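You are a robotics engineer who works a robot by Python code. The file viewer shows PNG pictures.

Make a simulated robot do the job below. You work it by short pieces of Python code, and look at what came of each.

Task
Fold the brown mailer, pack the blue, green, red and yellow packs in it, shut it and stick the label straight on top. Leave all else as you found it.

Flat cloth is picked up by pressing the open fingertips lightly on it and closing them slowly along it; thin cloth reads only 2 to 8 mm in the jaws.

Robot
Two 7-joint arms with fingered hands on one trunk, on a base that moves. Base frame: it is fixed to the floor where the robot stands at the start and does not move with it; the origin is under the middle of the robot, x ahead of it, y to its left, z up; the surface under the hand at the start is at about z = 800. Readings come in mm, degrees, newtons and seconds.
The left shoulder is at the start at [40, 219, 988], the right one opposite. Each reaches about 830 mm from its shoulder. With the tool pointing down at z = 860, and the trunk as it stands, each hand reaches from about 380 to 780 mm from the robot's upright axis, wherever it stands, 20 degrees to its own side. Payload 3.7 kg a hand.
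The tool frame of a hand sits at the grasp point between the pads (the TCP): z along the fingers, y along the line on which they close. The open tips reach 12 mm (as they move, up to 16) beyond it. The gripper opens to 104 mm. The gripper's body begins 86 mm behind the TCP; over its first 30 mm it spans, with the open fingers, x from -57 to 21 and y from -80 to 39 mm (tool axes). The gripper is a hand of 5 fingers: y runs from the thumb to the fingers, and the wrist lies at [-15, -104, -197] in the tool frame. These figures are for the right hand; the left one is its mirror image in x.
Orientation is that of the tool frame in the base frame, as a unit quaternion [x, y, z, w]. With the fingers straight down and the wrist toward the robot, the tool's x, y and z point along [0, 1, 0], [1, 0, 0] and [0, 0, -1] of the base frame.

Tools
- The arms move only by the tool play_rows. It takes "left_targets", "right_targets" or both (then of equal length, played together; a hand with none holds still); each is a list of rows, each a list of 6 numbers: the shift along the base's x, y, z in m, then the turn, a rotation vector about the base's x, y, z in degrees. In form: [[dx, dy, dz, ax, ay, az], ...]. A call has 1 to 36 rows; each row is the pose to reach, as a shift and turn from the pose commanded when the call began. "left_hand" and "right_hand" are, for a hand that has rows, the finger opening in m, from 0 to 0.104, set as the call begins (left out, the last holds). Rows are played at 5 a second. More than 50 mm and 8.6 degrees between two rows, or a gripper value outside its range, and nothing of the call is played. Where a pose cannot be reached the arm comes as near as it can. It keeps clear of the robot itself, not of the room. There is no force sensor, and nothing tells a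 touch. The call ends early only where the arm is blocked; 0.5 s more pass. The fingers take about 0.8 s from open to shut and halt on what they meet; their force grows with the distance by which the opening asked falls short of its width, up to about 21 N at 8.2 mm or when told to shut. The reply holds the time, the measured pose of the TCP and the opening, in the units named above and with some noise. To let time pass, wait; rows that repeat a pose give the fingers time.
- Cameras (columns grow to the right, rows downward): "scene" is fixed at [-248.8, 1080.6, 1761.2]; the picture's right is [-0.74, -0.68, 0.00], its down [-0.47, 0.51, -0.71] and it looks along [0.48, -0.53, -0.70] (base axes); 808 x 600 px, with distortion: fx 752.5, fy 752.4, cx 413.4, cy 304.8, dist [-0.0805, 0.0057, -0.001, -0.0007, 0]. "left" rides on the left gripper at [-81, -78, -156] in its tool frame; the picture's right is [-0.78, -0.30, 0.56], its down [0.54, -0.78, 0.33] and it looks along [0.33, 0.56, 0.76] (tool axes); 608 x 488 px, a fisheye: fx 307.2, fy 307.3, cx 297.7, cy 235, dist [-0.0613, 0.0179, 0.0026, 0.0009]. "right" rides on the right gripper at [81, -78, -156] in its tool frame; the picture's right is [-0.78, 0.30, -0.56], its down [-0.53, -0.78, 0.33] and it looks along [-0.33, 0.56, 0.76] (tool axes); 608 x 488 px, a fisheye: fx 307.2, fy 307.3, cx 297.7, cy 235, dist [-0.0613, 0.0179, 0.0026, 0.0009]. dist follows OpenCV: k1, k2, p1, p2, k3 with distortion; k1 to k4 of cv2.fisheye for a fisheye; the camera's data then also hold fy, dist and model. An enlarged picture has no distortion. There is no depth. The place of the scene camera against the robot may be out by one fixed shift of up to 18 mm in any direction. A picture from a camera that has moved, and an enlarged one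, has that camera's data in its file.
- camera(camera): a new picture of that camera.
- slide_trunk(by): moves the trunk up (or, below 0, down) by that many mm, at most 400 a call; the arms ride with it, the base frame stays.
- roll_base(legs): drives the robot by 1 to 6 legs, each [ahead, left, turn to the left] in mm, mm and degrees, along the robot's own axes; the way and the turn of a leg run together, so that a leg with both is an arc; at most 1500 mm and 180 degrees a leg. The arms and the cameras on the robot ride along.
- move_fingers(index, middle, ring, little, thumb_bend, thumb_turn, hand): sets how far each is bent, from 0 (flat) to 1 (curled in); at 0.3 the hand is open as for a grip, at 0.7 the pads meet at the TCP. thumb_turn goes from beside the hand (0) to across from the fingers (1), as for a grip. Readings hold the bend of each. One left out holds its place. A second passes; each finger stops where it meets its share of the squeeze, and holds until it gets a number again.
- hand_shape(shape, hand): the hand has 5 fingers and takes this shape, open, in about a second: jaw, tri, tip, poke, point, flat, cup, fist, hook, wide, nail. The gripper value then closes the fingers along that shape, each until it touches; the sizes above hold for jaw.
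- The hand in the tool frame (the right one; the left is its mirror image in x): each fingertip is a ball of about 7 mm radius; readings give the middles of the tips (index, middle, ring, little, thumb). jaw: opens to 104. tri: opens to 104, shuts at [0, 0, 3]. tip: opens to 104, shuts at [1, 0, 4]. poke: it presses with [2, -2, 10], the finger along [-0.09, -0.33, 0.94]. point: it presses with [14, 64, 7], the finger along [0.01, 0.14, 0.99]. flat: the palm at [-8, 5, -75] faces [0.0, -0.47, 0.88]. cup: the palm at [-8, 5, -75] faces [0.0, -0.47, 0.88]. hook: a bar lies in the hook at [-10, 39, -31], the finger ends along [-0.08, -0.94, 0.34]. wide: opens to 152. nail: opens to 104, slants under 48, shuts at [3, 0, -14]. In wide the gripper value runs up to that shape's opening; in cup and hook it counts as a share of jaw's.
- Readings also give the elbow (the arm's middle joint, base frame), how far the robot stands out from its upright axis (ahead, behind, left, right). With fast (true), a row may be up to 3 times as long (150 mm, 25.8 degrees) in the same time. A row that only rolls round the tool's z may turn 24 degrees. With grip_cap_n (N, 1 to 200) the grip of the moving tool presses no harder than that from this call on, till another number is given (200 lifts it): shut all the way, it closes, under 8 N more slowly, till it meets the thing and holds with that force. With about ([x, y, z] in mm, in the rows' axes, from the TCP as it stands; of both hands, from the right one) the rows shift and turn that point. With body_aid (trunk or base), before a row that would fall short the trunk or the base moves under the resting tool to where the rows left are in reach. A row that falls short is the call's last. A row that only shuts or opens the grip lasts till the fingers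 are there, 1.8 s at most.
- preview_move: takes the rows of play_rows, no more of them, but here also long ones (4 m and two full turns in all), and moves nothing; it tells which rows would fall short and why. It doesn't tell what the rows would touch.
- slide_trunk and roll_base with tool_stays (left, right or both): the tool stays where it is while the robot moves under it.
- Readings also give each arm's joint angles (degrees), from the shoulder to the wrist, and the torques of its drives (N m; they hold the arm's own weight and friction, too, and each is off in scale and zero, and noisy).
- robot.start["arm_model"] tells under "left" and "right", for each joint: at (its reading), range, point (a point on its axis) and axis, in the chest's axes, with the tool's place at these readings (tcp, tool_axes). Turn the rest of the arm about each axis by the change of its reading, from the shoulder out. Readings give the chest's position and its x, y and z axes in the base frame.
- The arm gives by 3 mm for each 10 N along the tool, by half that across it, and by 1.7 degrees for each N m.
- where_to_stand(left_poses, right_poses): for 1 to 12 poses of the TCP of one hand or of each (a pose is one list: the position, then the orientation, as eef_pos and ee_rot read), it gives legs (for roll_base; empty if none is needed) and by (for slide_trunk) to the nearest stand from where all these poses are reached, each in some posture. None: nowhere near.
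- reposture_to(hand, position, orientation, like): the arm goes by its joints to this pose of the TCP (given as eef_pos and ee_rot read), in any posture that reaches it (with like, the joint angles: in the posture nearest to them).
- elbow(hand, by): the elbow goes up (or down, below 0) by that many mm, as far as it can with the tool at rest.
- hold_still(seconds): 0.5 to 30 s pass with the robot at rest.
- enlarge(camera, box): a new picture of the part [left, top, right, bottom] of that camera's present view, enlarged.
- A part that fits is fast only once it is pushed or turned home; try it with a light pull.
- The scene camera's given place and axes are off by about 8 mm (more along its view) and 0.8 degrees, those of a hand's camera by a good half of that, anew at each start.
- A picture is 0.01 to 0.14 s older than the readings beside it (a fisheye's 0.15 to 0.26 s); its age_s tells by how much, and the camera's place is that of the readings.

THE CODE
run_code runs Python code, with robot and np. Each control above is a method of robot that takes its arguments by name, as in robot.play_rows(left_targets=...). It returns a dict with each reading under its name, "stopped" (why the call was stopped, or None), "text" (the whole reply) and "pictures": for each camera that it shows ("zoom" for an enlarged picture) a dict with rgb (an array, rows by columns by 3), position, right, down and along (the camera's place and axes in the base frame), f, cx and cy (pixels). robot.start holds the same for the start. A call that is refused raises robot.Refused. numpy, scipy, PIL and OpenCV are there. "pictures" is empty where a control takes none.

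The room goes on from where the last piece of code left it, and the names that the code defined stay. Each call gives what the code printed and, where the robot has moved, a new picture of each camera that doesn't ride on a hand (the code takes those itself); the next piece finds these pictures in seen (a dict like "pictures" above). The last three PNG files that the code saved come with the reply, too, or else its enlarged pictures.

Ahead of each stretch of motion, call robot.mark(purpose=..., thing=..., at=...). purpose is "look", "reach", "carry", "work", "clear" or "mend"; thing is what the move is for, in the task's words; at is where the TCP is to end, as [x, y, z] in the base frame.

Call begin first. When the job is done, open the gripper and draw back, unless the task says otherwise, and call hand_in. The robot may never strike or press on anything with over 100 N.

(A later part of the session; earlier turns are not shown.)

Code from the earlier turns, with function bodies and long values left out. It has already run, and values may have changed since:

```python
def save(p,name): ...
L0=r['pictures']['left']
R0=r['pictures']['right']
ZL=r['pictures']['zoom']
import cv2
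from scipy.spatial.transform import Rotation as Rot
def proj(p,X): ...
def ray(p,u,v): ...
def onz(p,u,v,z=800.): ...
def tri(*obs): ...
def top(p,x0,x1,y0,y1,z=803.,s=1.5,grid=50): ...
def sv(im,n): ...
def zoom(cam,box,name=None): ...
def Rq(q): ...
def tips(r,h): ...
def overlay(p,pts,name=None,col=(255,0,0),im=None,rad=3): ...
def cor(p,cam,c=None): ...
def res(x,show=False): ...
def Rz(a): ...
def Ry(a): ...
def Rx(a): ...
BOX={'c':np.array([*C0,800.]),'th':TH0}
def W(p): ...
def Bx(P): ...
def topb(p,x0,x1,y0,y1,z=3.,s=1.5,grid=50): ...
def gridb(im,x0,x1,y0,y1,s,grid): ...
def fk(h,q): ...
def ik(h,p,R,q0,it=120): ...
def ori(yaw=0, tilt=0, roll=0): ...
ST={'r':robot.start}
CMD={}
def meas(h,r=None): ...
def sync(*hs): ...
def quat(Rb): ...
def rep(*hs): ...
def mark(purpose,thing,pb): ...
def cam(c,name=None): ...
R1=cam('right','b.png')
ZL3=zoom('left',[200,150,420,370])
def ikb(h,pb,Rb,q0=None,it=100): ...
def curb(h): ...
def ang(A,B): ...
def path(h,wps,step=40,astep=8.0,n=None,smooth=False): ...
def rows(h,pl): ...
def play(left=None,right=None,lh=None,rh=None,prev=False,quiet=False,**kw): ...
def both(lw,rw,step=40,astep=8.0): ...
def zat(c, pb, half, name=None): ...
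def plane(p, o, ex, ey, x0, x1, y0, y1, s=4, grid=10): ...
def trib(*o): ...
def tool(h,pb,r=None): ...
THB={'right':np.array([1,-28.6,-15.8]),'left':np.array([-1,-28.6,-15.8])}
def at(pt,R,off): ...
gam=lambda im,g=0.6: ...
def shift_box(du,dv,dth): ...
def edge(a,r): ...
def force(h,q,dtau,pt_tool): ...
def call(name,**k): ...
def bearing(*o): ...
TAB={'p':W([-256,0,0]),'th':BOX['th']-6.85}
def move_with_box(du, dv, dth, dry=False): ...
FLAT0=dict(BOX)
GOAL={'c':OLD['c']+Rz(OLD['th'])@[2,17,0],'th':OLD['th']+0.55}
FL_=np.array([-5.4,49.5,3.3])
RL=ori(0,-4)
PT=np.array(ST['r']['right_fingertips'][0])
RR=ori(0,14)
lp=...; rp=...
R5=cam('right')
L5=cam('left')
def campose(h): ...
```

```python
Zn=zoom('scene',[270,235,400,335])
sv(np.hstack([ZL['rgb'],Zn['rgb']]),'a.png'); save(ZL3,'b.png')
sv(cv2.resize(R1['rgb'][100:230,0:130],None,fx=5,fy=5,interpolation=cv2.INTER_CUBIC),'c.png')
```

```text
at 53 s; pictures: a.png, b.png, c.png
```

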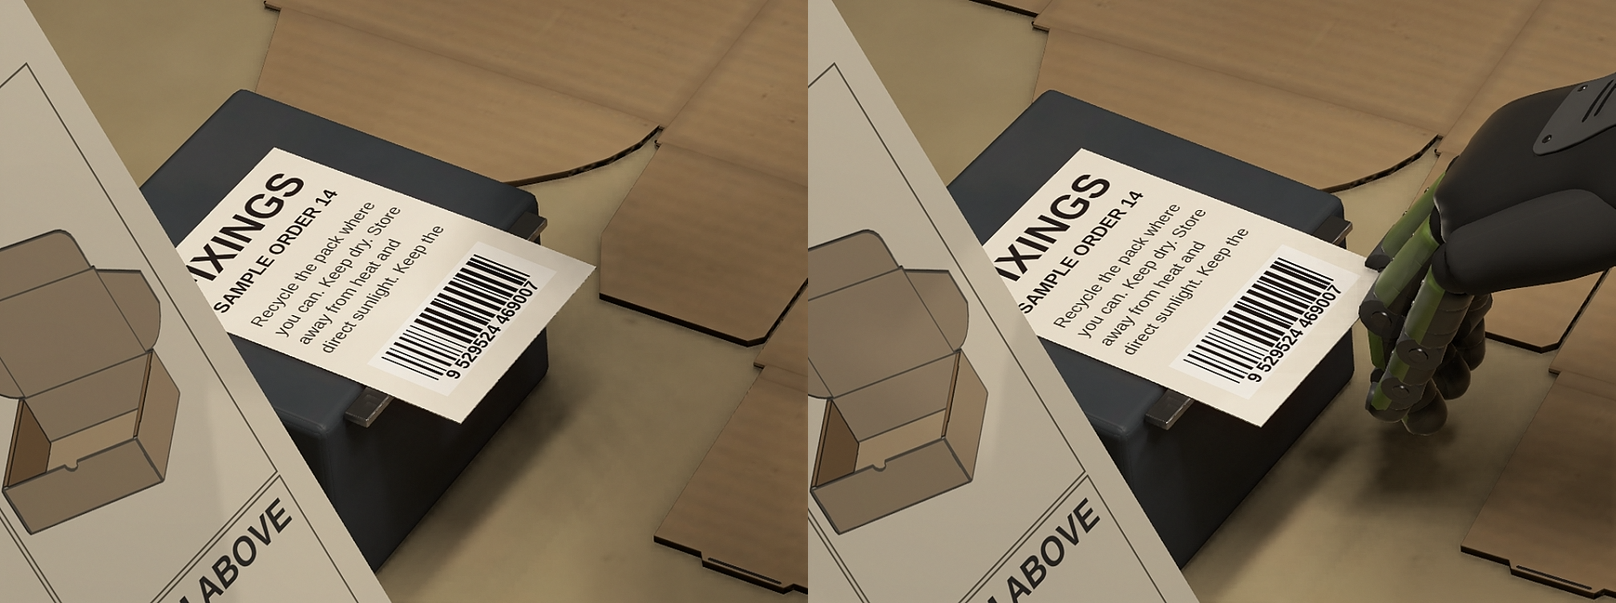

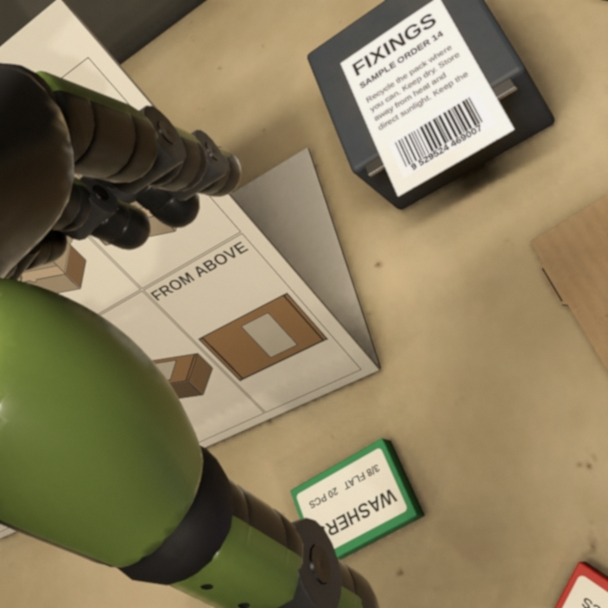

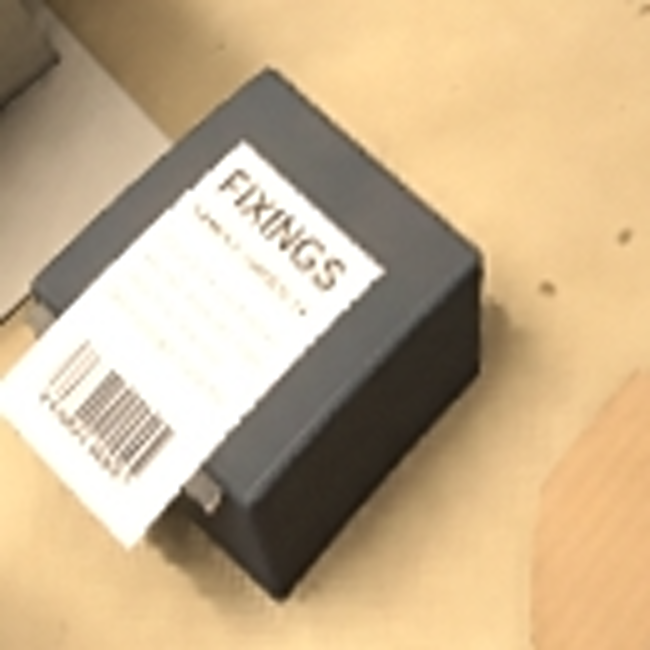

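```python
a=cor(ZL,'scene'); b=cor(ZL3,'left'); c=cor(R1,'right')
f5=lambda x,y:((x+.5)/5-.5,100+(y+.5)/5-.5)
LAB={}
for n,o in {'nearR':[(a,596,267),(b,514,129),(c,*f5(129,549))],'nearL':[(a,461,423),(b,398,197),(c,*f5(-3,410))],'farR':[(a,275,147),(c,*f5(385,269))],'farL':[(b,341,65),(c,*f5(242,141))],
   'dispNRbot':[(a,548,374),(b,554,120),(c,*f5(281,601))],'dispNRtop':[(a,536,192),(c,*f5(250,507))],'dispFRtop':[(a,243,90),(c,*f5(483,255))],'barL':[(a,366,426),(b,367,176)]}.items():
    X,e=tri(*o); LAB[n]=X; print(n,Bx(X).round(1),e)
```

```text
nearR [105.5 250.5  75.4] [0.6, 1.4, 1.8]
nearL [112.8 324.4  72.9] [1.0, 1.9, 1.4]
farR [219.7 239.7  76.9] [1.6, 1.6]
farL [227.1 317.2  73.3] [2.8, 2.8]
dispNRbot [137.4 227.3   1.4] [1.5, 0.9, 2.1]
dispNRtop [137.8 225.7  74.8] [1.0, 1.0]
dispFRtop [243.5 217.1  74.5] [1.7, 1.7]
barL [136.6 336.2  74.4] [0.2, 0.2]
at 53 s; pictures: none, as the robot has not moved
```

```python
FL_=np.array([-5.2,49.5,3.8]); PT=np.array([13.9,62.7,-0.1])
mark('mend','brown mailer',[38,240,20])
play([at([86,236,22],RL,FL_),at([86,233,17],RL,FL_)],[at([92,-240,18],RR,PT),at([92,-240,14],RR,PT)])
Zn=zoom('scene',[270,235,400,335]); sv(np.hstack([ZL['rgb'],Zn['rgb']]),'a.png')
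```

```text
t 54.8 stopped None
left [ 39.6 235.9  31.1]  err [ 2.7 -2.3  6.9] [ 0.1 -0.6  0.3] w 86.3 jaw bend [0.37, 0.37, 0.37, 0.38, 0.37, 0.98]
   tips [[89.1, 231.2, 23.7], [88.9, 246.9, 24.2], [89.9, 263.5, 27.8], [90.1, 278.9, 43.4], [-11.4, 236.1, 31.5]]
   q [62.0, 24.5, -41.5, 51.5, 34.8, -67.4, 23.2] tau [19.69, 2.1, 4.19, 4.24, -0.24, 0.7, -0.01] elbow [-334.  346.  206.]
right [  31.6 -254.4    0.7]  err [ 0.4 -0.5  2. ] [0.  0.2 0. ] w 0.0 point bend [0.29, 1.0, 1.0, 1.0, 0.98, 0.87]
   tips [[92.5, -240.4, 15.7], [12.1, -262.7, 54.5], [7.2, -278.9, 58.7], [6.8, -290.3, 62.7], [55.3, -235.5, 34.6]]
   q [81.5, 17.5, -115.0, 36.6, 85.8, -17.8, 26.5] tau [20.14, 0.22, 2.57, -2.31, -0.09, 0.74, 0.02] elbow [-394. -289.  278.]
at 55 s; pictures: scene, a.png
```

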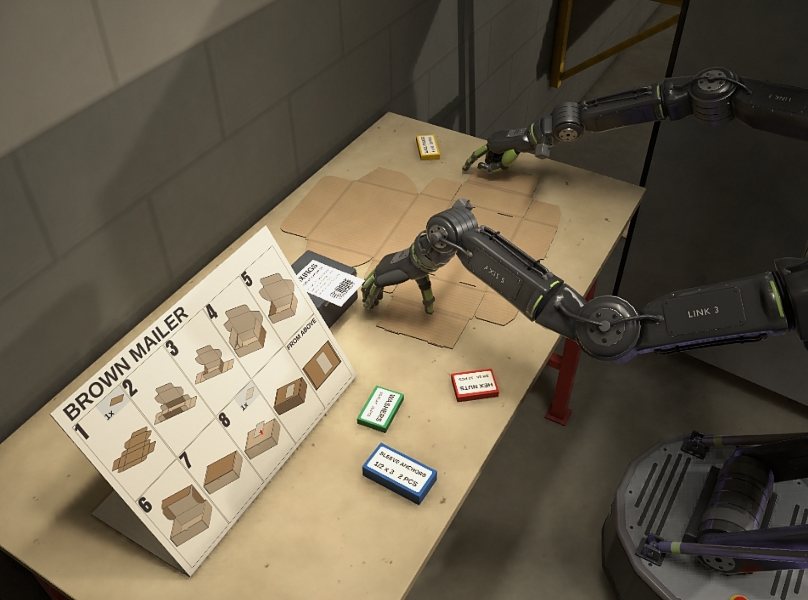

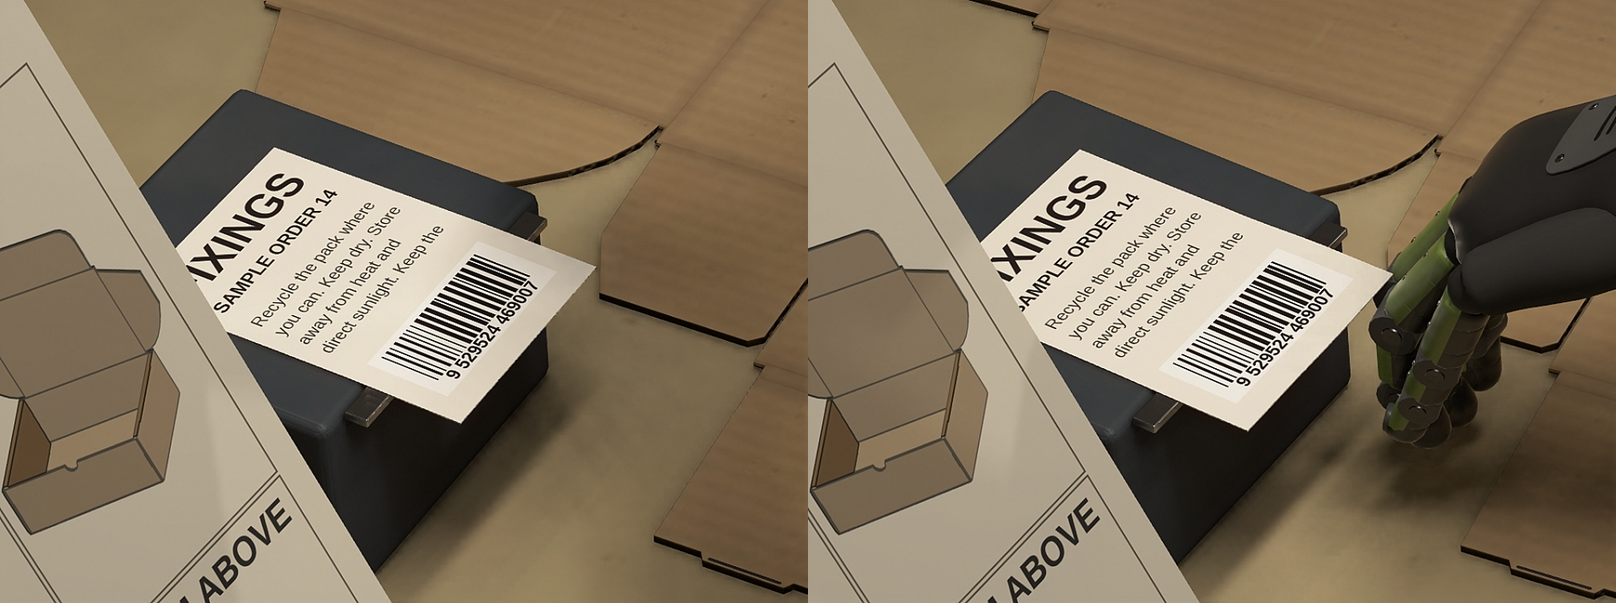

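```python
sync()
FL_=np.array(ST['r']['left_fingertips'][0])
def inframe(Fr,p,R):
    # pose given in frame Fr -> present box frame
    return Bx(Fr['c']+Rz(Fr['th'])@np.array(p,float)),Rz(Fr['th']-BOX['th'])@R
def mix(A,B,t): return {'c':A['c']*(1-t)+B['c']*t,'th':A['th']*(1-t)+B['th']*t}
lp=[at([88,236,14],RL,FL_),at([88,238,8],RL,FL_),at([87,240,5],RL,FL_),at([84,242,5],RL,FL_)]
rp=[at([92,-240,10],RR,PT),at([91,-240,7],RR,PT),at([89,-240,5],RR,PT),at([85,-240,5],RR,PT)]
for t in [0.02,0.06,0.12,0.2,0.29,0.38,0.47,0.56]:
    Fr=mix(FLAT0,GOAL,t)
    lp.append(inframe(Fr,*at([81,242,5],RL,FL_))); rp.append(inframe(Fr,*at([81,-240,5],RR,PT)))
mark('carry','brown mailer',inframe(GOAL,*at([81,242,5],RL,FL_))[0])
play(lp,rp)
BOX.update(mix(FLAT0,GOAL,0.56))
R5=cam('right'); L5=cam('left')
sv(np.hstack([topb(cor(L5,'left'),-150,250,50,400,z=3,s=1.8),topb(cor(R5,'right'),-150,250,-380,-30,z=3,s=1.8)]),'c.png')
```

```text
t 58.4 stopped None
left [-70.6 243.5  15.9]  err [1.3 2.  3. ] [-0.  -0.1  0.1] w 85.8 jaw bend [0.37, 0.37, 0.37, 0.38, 0.37, 0.98]
   tips [[-21.6, 235.3, 8.2], [-20.9, 251.2, 8.3], [-18.5, 267.5, 12.2], [-17.1, 282.9, 27.7], [-121.5, 247.3, 16.6]]
   q [45.0, 39.9, -39.7, 88.9, 37.0, -76.3, 34.5] tau [12.96, 3.22, 4.12, 3.27, 0.1, 0.15, 0.08] elbow [-398.  428.  161.]
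right [-117.3 -256.9   -8.6]  err [-1.   0.7  1.7] [ 0.1 -0.6  0.1] w 0.0 point bend [0.28, 1.0, 1.0, 1.0, 0.98, 0.87]
   tips [[-55.9, -247.0, 7.3], [-138.1, -264.0, 44.9], [-144.1, -279.9, 49.0], [-145.3, -291.2, 53.0], [-92.9, -239.6, 25.7]]
   q [78.3, 46.5, -105.3, 91.5, 23.1, -39.4, 80.6] tau [14.47, 0.58, 4.22, 0.01, -0.46, 0.15, 0.04] elbow [-491. -415.  274.]
at 58 s; pictures: scene, c.png
```

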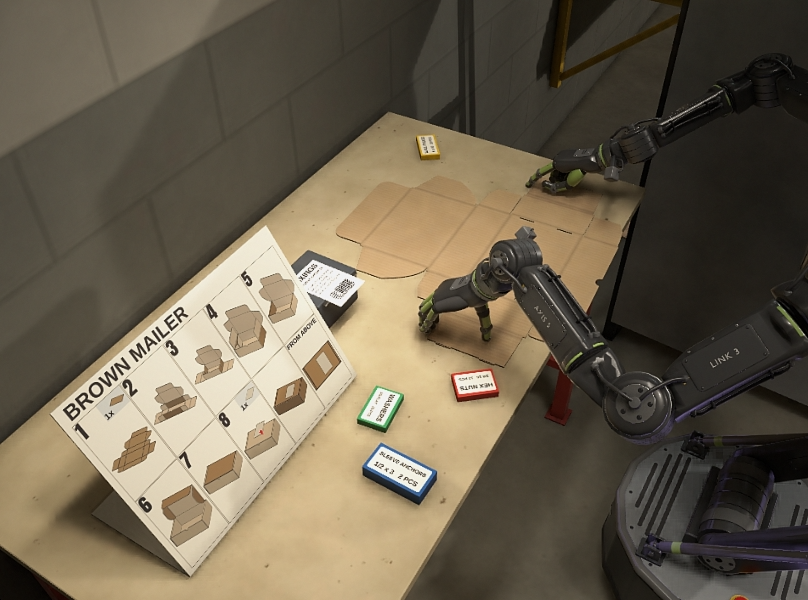

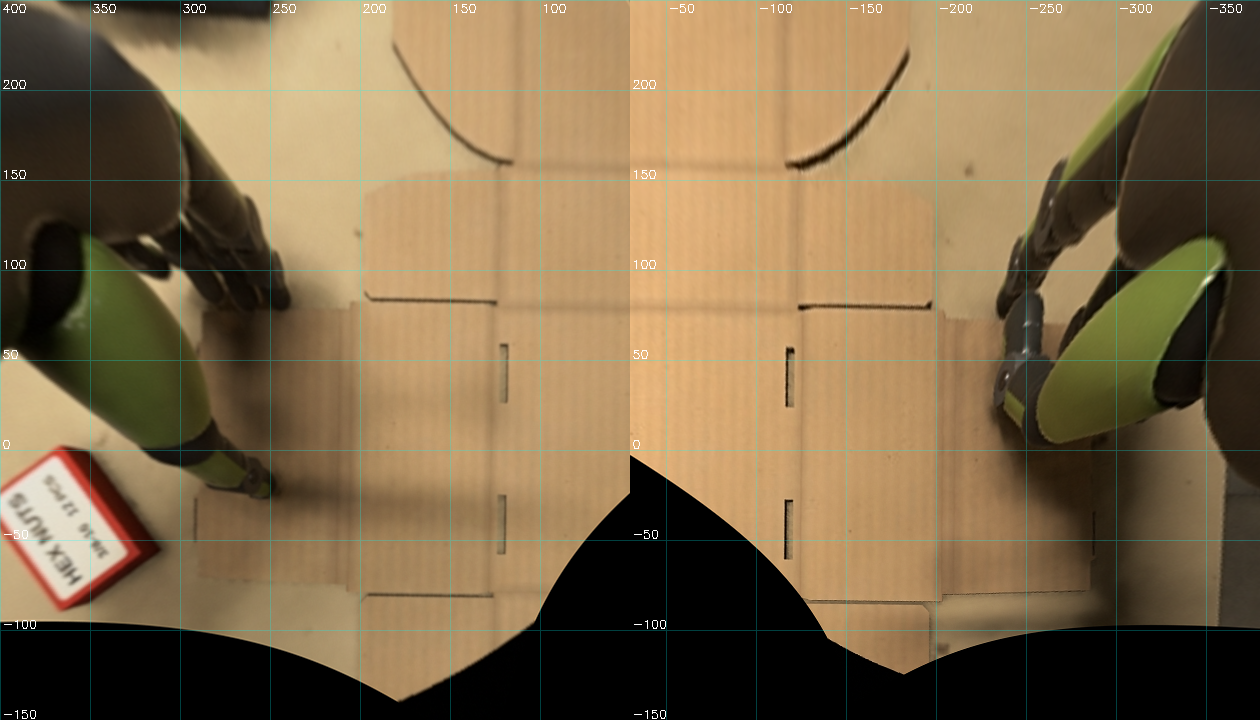

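```python
lp=[];rp=[]
for t in [0.62,0.7,0.79,0.88,0.95,0.99,1.0]:
    Fr=mix(FLAT0,GOAL,t)
    lp.append(inframe(Fr,*at([80,242,5],RL,FL_))); rp.append(inframe(Fr,*at([82,-240,5],RR,PT)))
BOXs=dict(BOX); play(lp,rp,quiet=True); BOX.update(GOAL); rep()
R5=cam('right'); L5=cam('left')
sv(np.hstack([topb(cor(L5,'left'),-150,250,50,400,z=3,s=1.8),topb(cor(R5,'right'),-150,250,-380,-30,z=3,s=1.8)]),'c.png')
Zs=cor(zoom('scene',[370,160,680,420]),'scene'); sv(topb(Zs,-200,420,-370,400,z=3,s=1.5),'a.png')
```

```text
t 60.3 stopped None
left [ 31.7 247.5  13.9]  err [1.1 0.5 1. ] [-0.2 -0.3 -0.3] w 84.8 jaw bend [0.37, 0.38, 0.37, 0.38, 0.37, 0.98]
   tips [[81.1, 242.2, 6.3], [80.8, 258.1, 6.4], [82.3, 274.5, 10.3], [82.8, 290.0, 25.7], [-19.3, 248.2, 14.5]]
   q [34.8, 48.1, -37.7, 109.2, 37.3, -79.6, 41.6] tau [10.43, 5.16, 4.63, 2.52, -0.01, 0.06, -0.02] elbow [-283.  444.  153.]
right [  21.  -252.9  -10.7]  err [-0.1  1.  -0.4] [ 0.3 -0.6  0.2] w 0.0 point bend [0.27, 1.0, 1.0, 1.0, 0.98, 0.87]
   tips [[82.6, -238.5, 5.2], [0.7, -261.6, 42.8], [-4.1, -277.8, 46.9], [-4.6, -289.2, 50.8], [44.2, -234.1, 23.7]]
   q [73.7, 60.1, -105.3, 114.9, 10.7, -51.5, 90.0] tau [10.19, 2.24, 3.9, 0.88, -0.36, 0.05, -0.1] elbow [-290. -489.  273.]
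at 60 s; pictures: scene, c.png, a.png
```

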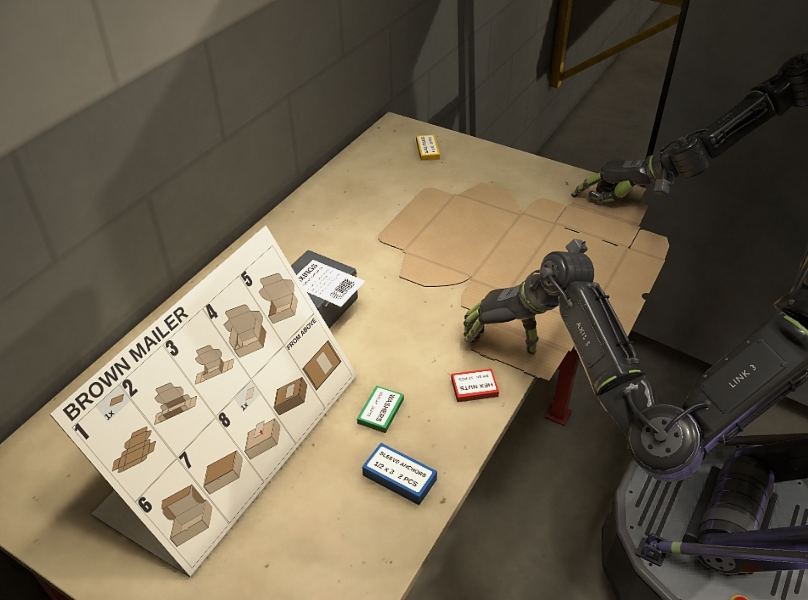

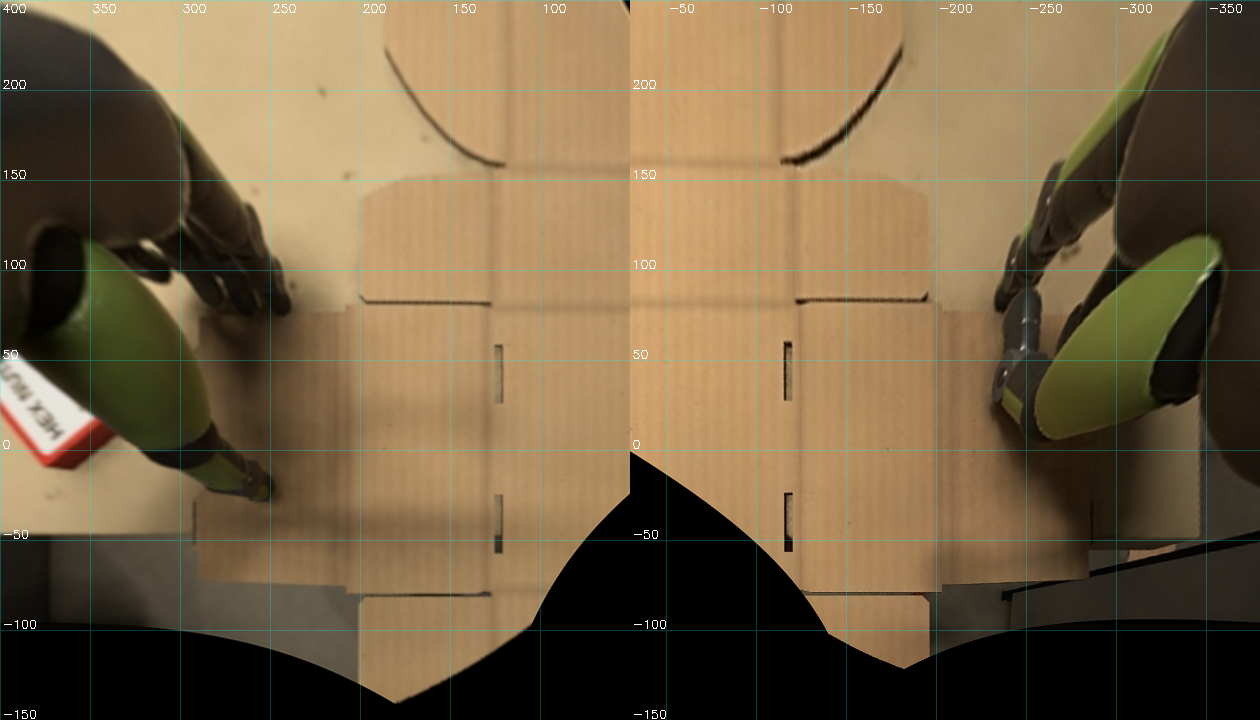

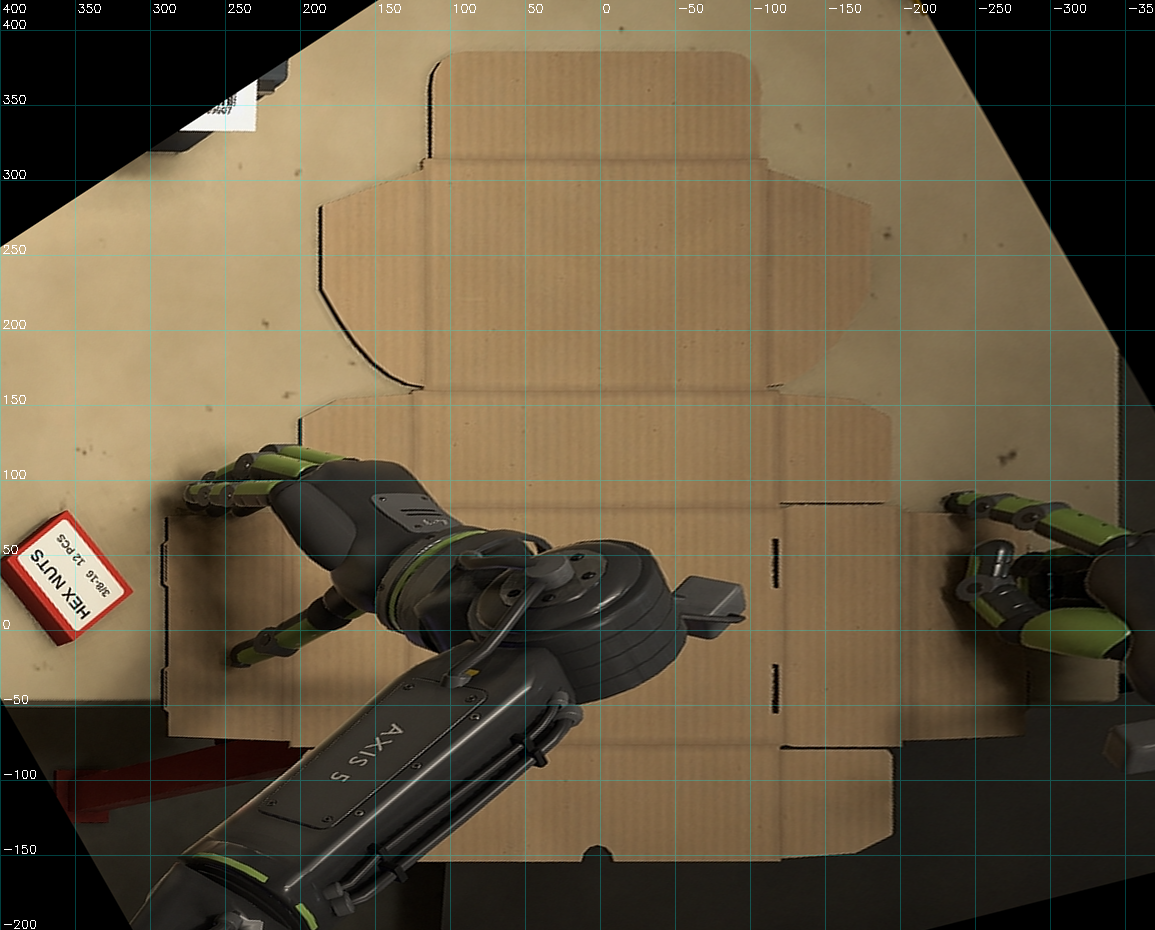

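```python
shift_box(2,2.5,0)
def T4(R=np.eye(3),t=(0,0,0)):
    M=np.eye(4); M[:3,:3]=R; M[:3,3]=t; return M
def hinge(axis,pt,a):
    R=Rot.from_rotvec(np.array(axis,float)*np.radians(a)).as_matrix(); pt=np.array(pt,float); return T4(R,pt-R@pt)
def rect(u0,u1,v0,v1): return [(u0,v0),(u1,v0),(u1,v1),(u0,v1)]
ANG=dict(F=0,B=0,lid=0,tuck=0,eFL=0,eFR=0,eBL=0,eBR=0,wL=0,wR=0,sL=0,sR=0,rL=0,rR=0,iL=0,iR=0,tip=0)
def panels(**k):
    a={**ANG,**k}; h=1.5; P={}
    G=hinge([0,-1,0],[-50,0,0],a['tip'])
    P['floor']=(G,rect(-79.5,79.5,-125.5,125.5))
    Fm=G@hinge([0,1,0],[-79.5,0,h],a['F']); P['F']=(Fm,rect(-157,-79.5,-122.5,122.5))
    Bm=G@hinge([0,-1,0],[79.5,0,h],a['B']); P['B']=(Bm,rect(79.5,157,-122.5,122.5))
    Lm=Bm@hinge([0,-1,0],[157,0,h],a['lid']); P['lid']=(Lm,rect(157,311,-114,114))
    P['tuck']=(Lm@hinge([0,-1,0],[311,0,h],a['tuck']),[(311,-110),(368,-110),(379,-103),(383,-90),(383,90),(379,103),(368,110),(311,110)])
    for s,n in ((1,'L'),(-1,'R')):
        e=lambda sg:[(sg*82,s*122.5),(sg*82,s*194),(sg*85,s*197.5),(sg*140,s*197.5),(sg*152,s*172),(sg*155,s*122.5)]
        P['eF'+n]=(Fm@hinge([s,0,0],[0,s*122.5,h],a['eF'+n]),e(-1)); P['eB'+n]=(Bm@hinge([s,0,0],[0,s*122.5,h],a['eB'+n]),e(1))
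        P['w'+n]=(Lm@hinge([s,0,0],[0,s*114,h],a['w'+n]),[(160,s*114),(163,s*130),(178,s*151),(200,s*169),(225,s*183),(280,s*183),(305,s*114)])
        S=G@hinge([s,0,0],[0,s*125.5,h],a['s'+n]); P['s'+n]=(S,rect(-79.5,79.5,s*125.5,s*204))
        Rm=S@hinge([s,0,0],[0,s*204,h],a['r'+n]); P['r'+n]=(Rm,rect(-77,77,s*204,s*211))
        P['i'+n]=(Rm@hinge([s,0,0],[0,s*211,h],a['i'+n]),[(-77,s*211),(77,s*211),(74,s*285.5),(54,s*288.5),(-54,s*288.5),(-74,s*285.5)])
    return P
def pt(name,u,v,n=0,**k):
    # point of a panel, given in flat blank coordinates; n along its inner normal from the mid plane
    return (panels(**k)[name][0]@[u,v,1.5+n,1])[:3]
def wire(p,name=None,only=None,g=0.75,**k):
    im=gam(p['rgb'],g).copy()
    for n,(M,poly) in panels(**k).items():
        if only and n not in only: continue
        V=np.array([(M@[u,v,1.5,1])[:3] for u,v in poly+poly[:1]])
        Q=np.concatenate([np.linspace(V[i],V[i+1],12) for i in range(len(V)-1)])
        ok=(W(Q)-p['position'])@p['along']>5; uv=proj(p,W(Q))
        for i in range(len(Q)-1):
            if ok[i] and ok[i+1] and abs(uv[i:i+2]).max()<5000: cv2.line(im,tuple(np.round(uv[i]*8).astype(int)),tuple(np.round(uv[i+1]*8).astype(int)),(0,255,255),1,cv2.LINE_AA,3)
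    if name: sv(im,name)
    return im
def polydist(X,M,poly):
    Q=(X-M[:3,3])@M[:3,:3]; z=Q[:,2]-1.5; A=np.array(poly,float); B=np.roll(A,-1,0); E=B-A
    D=Q[:,None,:2]-A[None]; t=np.clip((D*E).sum(-1)/(E*E).sum(-1),0,1); d=np.linalg.norm(D-t[...,None]*E,axis=-1).min(1)
    cr=E[None,:,0]*D[...,1]-E[None,:,1]*D[...,0]; ins=(cr>=0).all(1)|(cr<=0).all(1)
    return np.where(ins,abs(z),np.hypot(d,z))-1.5
def finger(mcp,tip,Ls):
    tip=np.array(tip,float); mcp=np.array(mcp,float); d=tip[1:]-mcp[1:]
    def chain(b):
        an=np.array([0,-b,-1.75*b]); return np.cumsum(np.stack([np.sin(an),np.cos(an)],1)*np.array(Ls)[:,None],0)
    bs=np.linspace(0,1.9,96); b=bs[np.argmin([abs(np.linalg.norm(chain(b)[-1])-np.linalg.norm(d)) for b in bs])]
    c=chain(b); a=np.arctan2(*d)-np.arctan2(*c[-1]); c=c@np.array([[np.cos(a),-np.sin(a)],[np.sin(a),np.cos(a)]])
    J=[mcp]+[np.array([mcp[0]+(tip[0]-mcp[0])*f,*(mcp[1:]+c[i])]) for i,f in enumerate((.5,.8))]+[tip]
    return J
def handmodel(tp,h='right',nail=False):
    tp=np.array(tp,float)*([1,1,1] if h=='right' else [-1,1,1]); S=[]
    def cap(n,a,b,r):
        a=np.array(a,float); b=np.array(b,float)
        for t in np.linspace(0,1,max(2,int(np.linalg.norm(b-a)/4)+1)): S.append((n,*(a+(b-a)*t),r))
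    for n,m,t,Ls in zip(('idx','mid','ring','lit'),([10,37,-73],[-9,37,-75],[-28,35,-75],[-46,31,-76]),tp[:4],([38,28,16],[40,28,16],[38,27,16],[30,21,15])):
        J=finger(m,t,Ls); cap(n+'1',J[0],J[1],9); cap(n+'2',J[1],J[2],8); cap(n+'3',J[2],J[3],7)
    c=np.array([2,-25,-84.]); t=tp[4]
    if nail: ip=t+[0,-21.5,-7]; m=np.array([1,-45,-57.])+[0,(t[1]+28.6)*0.6,0]
    else:
        d=t-c; L=np.linalg.norm(d); nrm=np.array([0,-d[2],d[1]])/L; bul=np.sqrt(max(94**2-L*L,0))*0.42
        m=c+d*0.38+nrm*bul*0.85; ip=c+d*0.77+nrm*bul*0.75
    cap('th1',c,c+(m-c)*0.6,17); cap('th1',c,m,10); cap('th2',m,ip,9); cap('th3',ip,t,7.3)
    for x in (5,-17,-40): cap('palm',[x,22,-82],[x*.6-6,-45,-118],19)
    cap('wrist',[-15,-62,-141],[-15,-104,-197],42); cap('cam',[81,-78,-156],[87,-88,-170],26)
    n=[s[0] for s in S]; A=np.array([s[1:] for s in S]); 
    if h=='left': A[:,0]*=-1
    return np.array(n),A
def clear(HM,pose,lim=6,skip=(),table=True,**k):
    n,A=HM; X=pose[0]+A[:,:3]@pose[1].T; out=[]
    for name,(M,poly) in panels(**k).items():
        if name in skip: continue
        d=polydist(X,M,poly)-A[:,3]
        for part in dict.fromkeys(n[d<lim]): out.append('%s-%s %.0f'%(name,part,d[n==part].min()))
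    if table:
        Y=(W(X)-TAB['p'])@Rz(TAB['th']); d=np.hypot(np.maximum(-Y[:,0],0),np.maximum(Y[:,2],0))-A[:,3]
        if d.min()<lim: out.append('table-%s %.0f'%(n[d.argmin()],d.min()))
    return out
def hh(H1,p1,H2,p2):
    X=p1[0]+H1[1][:,:3]@p1[1].T; Y=p2[0]+H2[1][:,:3]@p2[1].T
    D=np.linalg.norm(X[:,None]-Y[None],axis=-1)-H1[1][:,3][:,None]-H2[1][:,3][None]; i,j=np.unravel_index(D.argmin(),D.shape)
    return '%s-%s %.0f'%(H1[0][i],H2[0][j],D.min())
TAB={'p':W([-50,0,0]),'th':BOX['th']}
NAILT=[[0.2,27.7,-14.7],[-8.7,-3.3,-47.3],[-25.5,-7.4,-55.8],[-37.0,-8.2,-61.8],[1.0,-28.6,-15.8]]
HN={'right':handmodel(NAILT,'right',True),'left':handmodel(np.array(NAILT)*[-1,1,1],'left',True)}
def jawtips(w,h='right'):
    a=np.array([[6,59,3],[-11,59,4],[-28,60,0],[-43,57,-19],[0,-60,2.5]],float); b=np.array([[6,7,4],[-11,7,4],[-27,8,0],[-42,10,-12],[0,-8,3]],float)
    t=b+(a-b)*w/104; t[3,2]=-12-7*max(0,(w-60)/44)
    return t*([1,1,1] if h=='right' else [-1,1,1])
def HJ(w,h='right'): return handmodel(jawtips(w,h),h)
hold=(np.array([0,52,13.]),ori(-90))
fw=[]
for a,r,t in [(0,68,26),(10,67,24),(20,66,20),(32,66,15),(45,66,10),(60,66,6),(75,66,3),(90,66,0),(105,66,0),(120,66,0)]:
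    ps=at(pt('F',-79.5-r,-45,-9,F=a),ori(0,t),THB['right']); fw.append(ps)
    print(a,clear(HN['right'],ps,F=a),clear(HJ(86,'left'),hold,F=a,skip=('floor',),table=False),hh(HN['right'],ps,HJ(86,'left'),hold),ikb('right',*ps,q0=[70,20,-100,130,20,-100,110]))
```

```text
{'c': array([262.50268091,  42.52469325, 800.        ]), 'th': np.float64(12.740429002773247)}
0 ['F-th2 5', 'F-th3 0'] [] idx1-idx1 64 (array([  6.,  20., -61., 129., -40., -81.,  59.]), np.float64(0.0), np.float64(0.0), 15, array([-411., -313.,   25.]))
10 ['F-th3 0'] [] idx1-idx1 62 (array([  8.,  19., -61., 131., -36., -85.,  56.]), np.float64(0.0), np.float64(0.0), 13, array([-399., -309.,   26.]))
20 ['F-th3 0'] [] idx1-idx1 58 (array([ 16.,  20., -64., 132., -27., -94.,  59.]), np.float64(0.0), np.float64(0.0), 12, array([-356., -316.,   39.]))
32 ['F-th3 0'] [] idx1-idx1 52 (array([  41.,   25.,  -81.,  132.,   -6., -104.,   78.]), np.float64(0.0), np.float64(0.0), 11, array([-253., -344.,  108.]))
45 ['F-th3 0'] [] idx1-idx1 46 (array([  65.,   26.,  -95.,  131.,   16., -102.,   97.]), np.float64(0.0), np.float64(0.0), 13, array([-185., -349.,  201.]))
60 ['F-th3 0'] [] idx1-idx1 39 (array([ 75.,  26., -98., 129.,  28., -97., 101.]), np.float64(0.0), np.float64(0.0), 15, array([-168., -350.,  247.]))
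75 ['F-th3 0'] [] idx2-idx1 33 (array([ 79.,  26., -98., 126.,  35., -92., 100.]), np.float64(0.0), np.float64(0.0), 18, array([-164., -352.,  268.]))
90 ['F-th3 0'] [] idx2-idx1 27 (array([ 81.,  26., -97., 121.,  40., -89.,  96.]), np.float64(0.0), np.float64(0.0), 23, array([-163., -353.,  277.]))
105 ['F-th3 0'] [] idx2-idx1 28 (array([ 80.,  26., -95., 118.,  40., -87.,  93.]), np.float64(0.0), np.float64(0.0), 26, array([-163., -353.,  274.]))
120 ['F-th3 0'] [] idx2-ring1 27 (array([ 78.,  26., -93., 115.,  40., -86.,  90.]), np.float64(0.0), np.float64(0.0), 29, array([-165., -352.,  265.]))
at 60 s; pictures: none, as the robot has not moved
```

```python
l0,Rl0=curb('left'); r0,Rr0=curb('right')
lp,rp=both([(l0+[3,0,25],Rl0),([20,150,60],ori(-45)),([0,55,35],ori(-88)),([0,52,20],ori(-90))],
           [(r0+[3,0,28],Rr0),([-70,-150,60],ori(0,18)),at([-176,-45,40],ori(0,24),THB['right'])],step=35)
play(lp,rp,prev=True)
mark('reach','brown mailer front wall',fw[0][0])
play(lp,rp,quiet=True)
call('hand_shape',shape='nail',hand='right')
rp=[at(p,ori(0,26),THB['right']) for p in [[-176,-45,38],[-176,-45,33],[-176,-45,24],[-175,-45,12],[-174,-45,-1],[-170,-45,-10],[-158,-45,-10],[-148,-45,-9]]]
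lp=[([0,52,w],ori(-90)) for w in (16,12,8,5)]
play(lp,rp,rh=42)
tp=Bx(tips(ST['r'],'right'))
wire(cor(cam('right'),'right'),'a.png'); wire(cor(cam('left'),'left'),'b.png')
```

```text
every row is in reach
left fingertips at the last pose, as now bent (base frame): [[257.0, 45.0, 816.0], [273.0, 50.0, 816.0], [289.0, 51.0, 820.0], [305.0, 56.0, 835.0], [240.0, 145.0, 817.0]]
right fingertips at the last pose, as now bent (base frame): [[186.0, -7.0, 863.0], [105.0, -49.0, 885.0], [104.0, -66.0, 889.0], [105.0, -78.0, 894.0], [145.0, -12.0, 874.0]]
t 68.1 stopped None
left [ 0.5 51.8 13.5]  err [ 0.5 -0.2  8.5] [-0.6 -0.5 -0.1] w 87.0 jaw bend [0.39, 0.38, 0.37, 0.38, 0.36, 0.98]
   tips [[-5.3, 4.3, 9.0], [10.7, 2.8, 10.8], [27.7, 1.2, 14.0], [43.1, 1.9, 29.6], [0.9, 102.4, 8.9]]
   q [49.7, 28.4, -50.1, 88.1, 80.0, -76.4, -45.7] tau [8.55, 2.36, 1.65, 0.32, -0.91, 0.1, -0.11] elbow [-202.  350.  154.]
right [-115.2  -45.7  -12.3]  err [ 0.1  0.3 -1.6] [ 0.1 -0.   0. ] w 41.8 nail bend [0.63, 0.93, 0.95, 0.96, 0.42, 1.0]
   tips [[-96.2, -45.0, 12.2], [-139.0, -55.0, 28.9], [-146.1, -70.6, 32.5], [-149.1, -82.1, 39.3], [-148.5, -44.4, -11.7]]
   q [38.8, 27.2, -94.0, 128.4, -26.5, -99.8, 87.3] tau [9.02, 0.32, 2.48, 4.29, -0.93, 0.06, 0.06] elbow [-271. -351.  101.]
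at 68 s; pictures: scene, a.png, b.png
```

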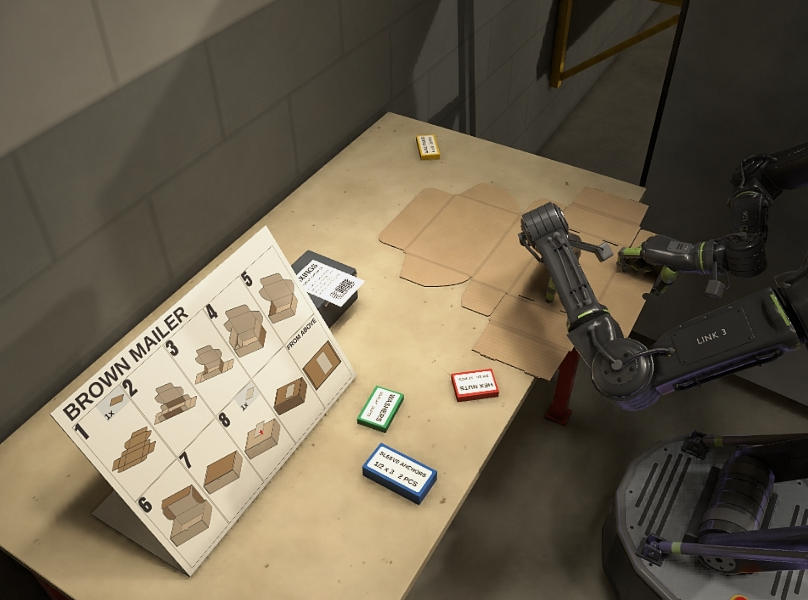

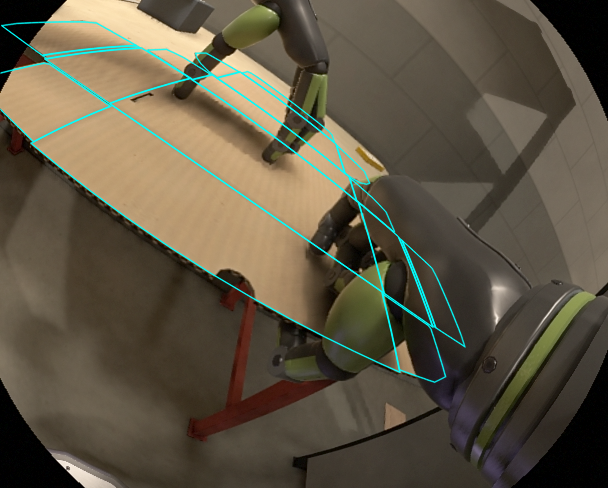

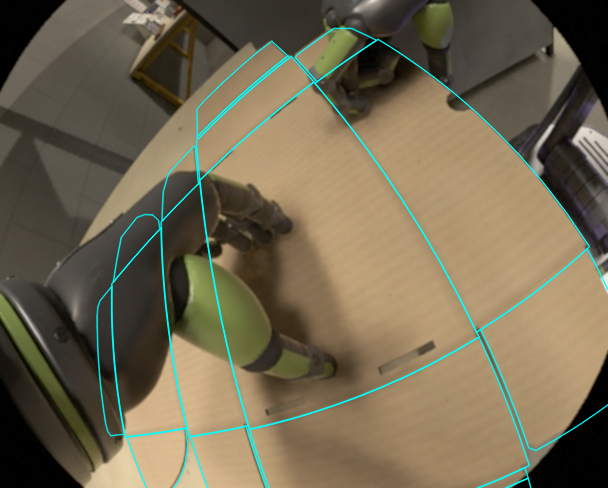

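```python
mark('work','brown mailer front wall',fw[-1][0])
play(right=[fw[0]]+[at(pt('F',-79.5-67,-45,-9,F=5),ori(0,25),THB['right'])]+fw[1:])
a=wire(cor(cam('right'),'right'),F=120); b=wire(cor(cam('left'),'left'),F=120); sv(np.hstack([b,a]),'a.png'); rep('left')
```

```text
t 70.8 stopped None
right [-26.7 -45.4  47.7]  err [-1.   0.6  0.3] [ 0.3 -0.2  0.2] w 42.8 nail bend [0.63, 0.93, 0.95, 0.96, 0.43, 1.0]
   tips [[1.2, -44.5, 61.5], [-30.1, -54.8, 95.1], [-34.8, -70.5, 101.3], [-34.5, -82.0, 108.7], [-55.4, -42.6, 63.5]]
   q [52.0, 22.1, -65.1, 115.1, 23.6, -98.8, 67.9] tau [13.86, 0.3, 4.3, 2.39, -1.26, 0.43, 0.09] elbow [-209. -329.  151.]
t 70.8 stopped None
left [ 2.  51.7 13.8]  err [ 2.  -0.3  8.8] [-0.6 -0.5  0. ] w 86.1 jaw bend [0.37, 0.38, 0.37, 0.38, 0.37, 0.98]
   tips [[-4.2, 1.7, 10.0], [12.5, 2.3, 11.6], [29.3, 1.1, 14.3], [44.6, 1.9, 29.9], [1.7, 103.3, 10.1]]
   q [49.6, 28.4, -50.1, 88.2, 79.8, -76.2, -45.5] tau [8.28, 2.69, 1.23, 0.53, -0.74, -0.54, -0.17] elbow [-201.  347.  155.]
at 71 s; pictures: scene, a.png
```

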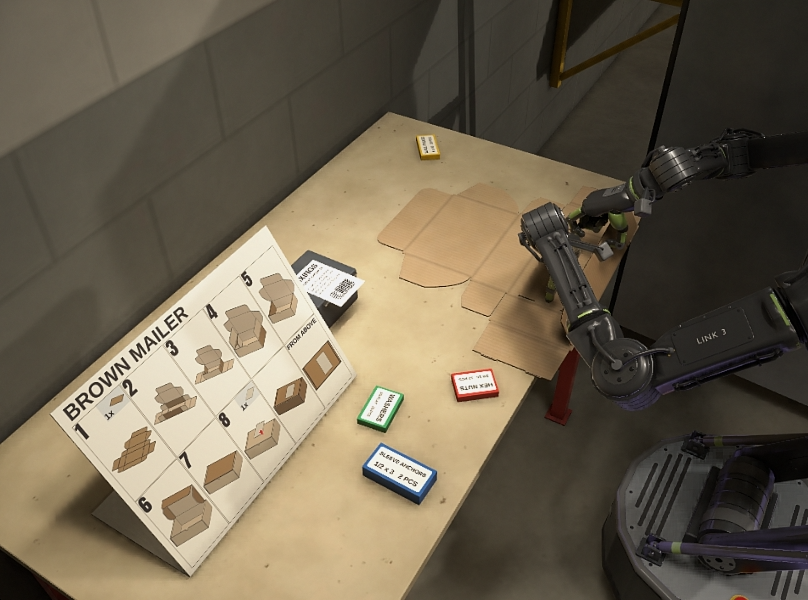

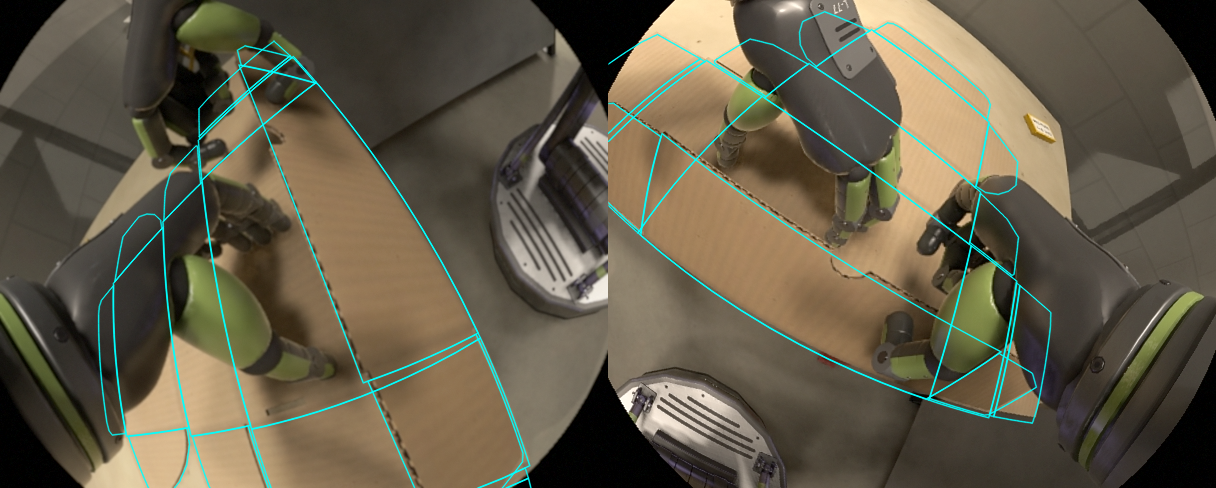

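```python
rp=[at(pt('F',-79.5-r,-45,-9,F=a),ori(0,0),THB['right']) for a,r in [(108,66),(92,67),(76,68),(62,70)]]
mark('clear','brown mailer front wall',rp[-1][0])
play(right=rp)
Lc=cor(cam('left'),'left'); Rc=cor(cam('right'),'right')
sv(np.hstack([wire(Lc,F=90,only=['F','eFL','eFR']),wire(Rc,F=90,only=['F','eFL','eFR'])]),'a.png')
```

```text
t 72.0 stopped None
right [-91.4 -46.9  42.3]  err [ 0.3 -0.9 -1. ] [ 0.3 -0.4  0. ] w 43.0 nail bend [0.63, 0.93, 0.95, 0.96, 0.42, 1.0]
   tips [[-63.6, -46.2, 56.2], [-95.0, -56.4, 89.7], [-99.8, -72.0, 95.9], [-99.6, -83.5, 103.3], [-121.1, -45.7, 57.0]]
   q [48.2, 23.5, -68.8, 127.3, 19.8, -106.6, 74.6] tau [11.18, 0.23, 3.51, 2.48, -0.58, 0.19, -0.04] elbow [-220. -334.  137.]
at 72 s; pictures: scene, a.png
```

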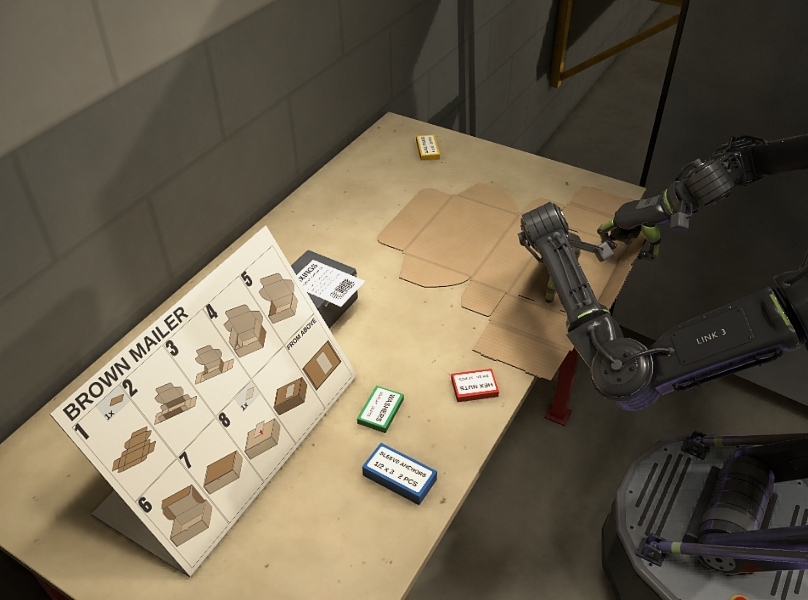

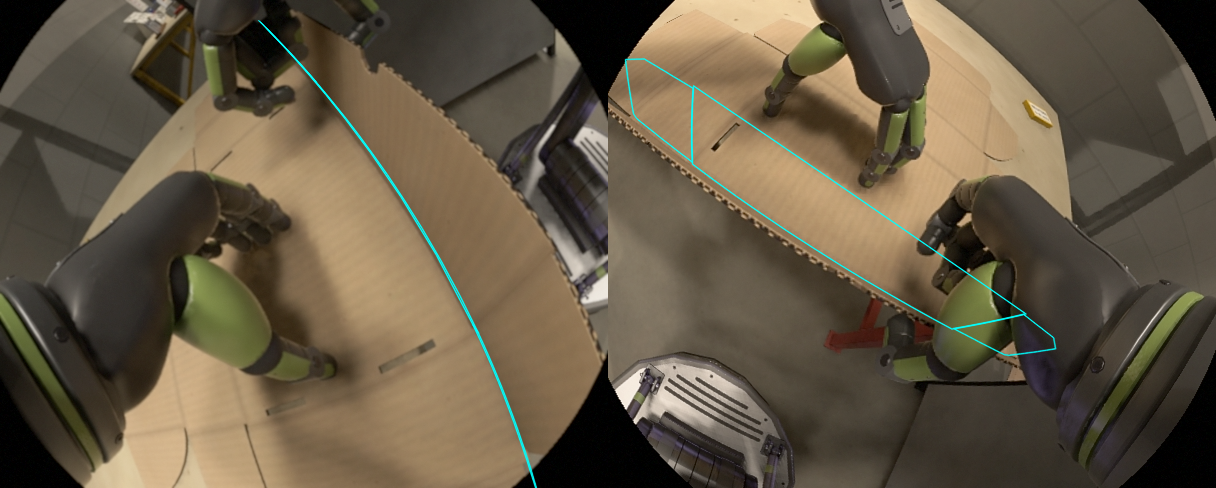

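```python
rp=[at(pt('F',-79.5-r,-45,-9,F=a),ori(0,t),THB['right']) for a,r,t in [(50,68,5),(38,68,10),(28,68,15)]]
mark('clear','brown mailer front wall',rp[-1][0])
play(right=rp)
Lc=cor(cam('left'),'left'); Rc=cor(cam('right'),'right')
def multi(p,key,vals,only,**k):
    q=dict(p); g=0.75
    for v in vals: q['rgb']=wire(q,only=only,g=g,**{**k,key:v}); g=1
    return q['rgb']
sv(np.hstack([multi(Lc,'F',[30,45,60],['F']),multi(Rc,'F',[30,45,60],['F'])]),'a.png')
```

```text
t 73.1 stopped None
right [-112.   -46.3   15.8]  err [ 0.1 -0.3 -1.8] [ 0.2 -0.3 -0. ] w 43.0 nail bend [0.63, 0.93, 0.95, 0.96, 0.42, 1.0]
   tips [[-88.7, -45.5, 36.4], [-127.7, -55.6, 60.7], [-134.0, -71.2, 65.5], [-135.7, -82.7, 72.7], [-144.0, -44.7, 22.0]]
   q [42.6, 26.0, -83.3, 132.5, -6.7, -104.0, 81.0] tau [8.53, -0.68, 2.54, 3.05, -0.74, 0.11, -0.01] elbow [-249. -347.  111.]
at 73 s; pictures: scene, a.png
```

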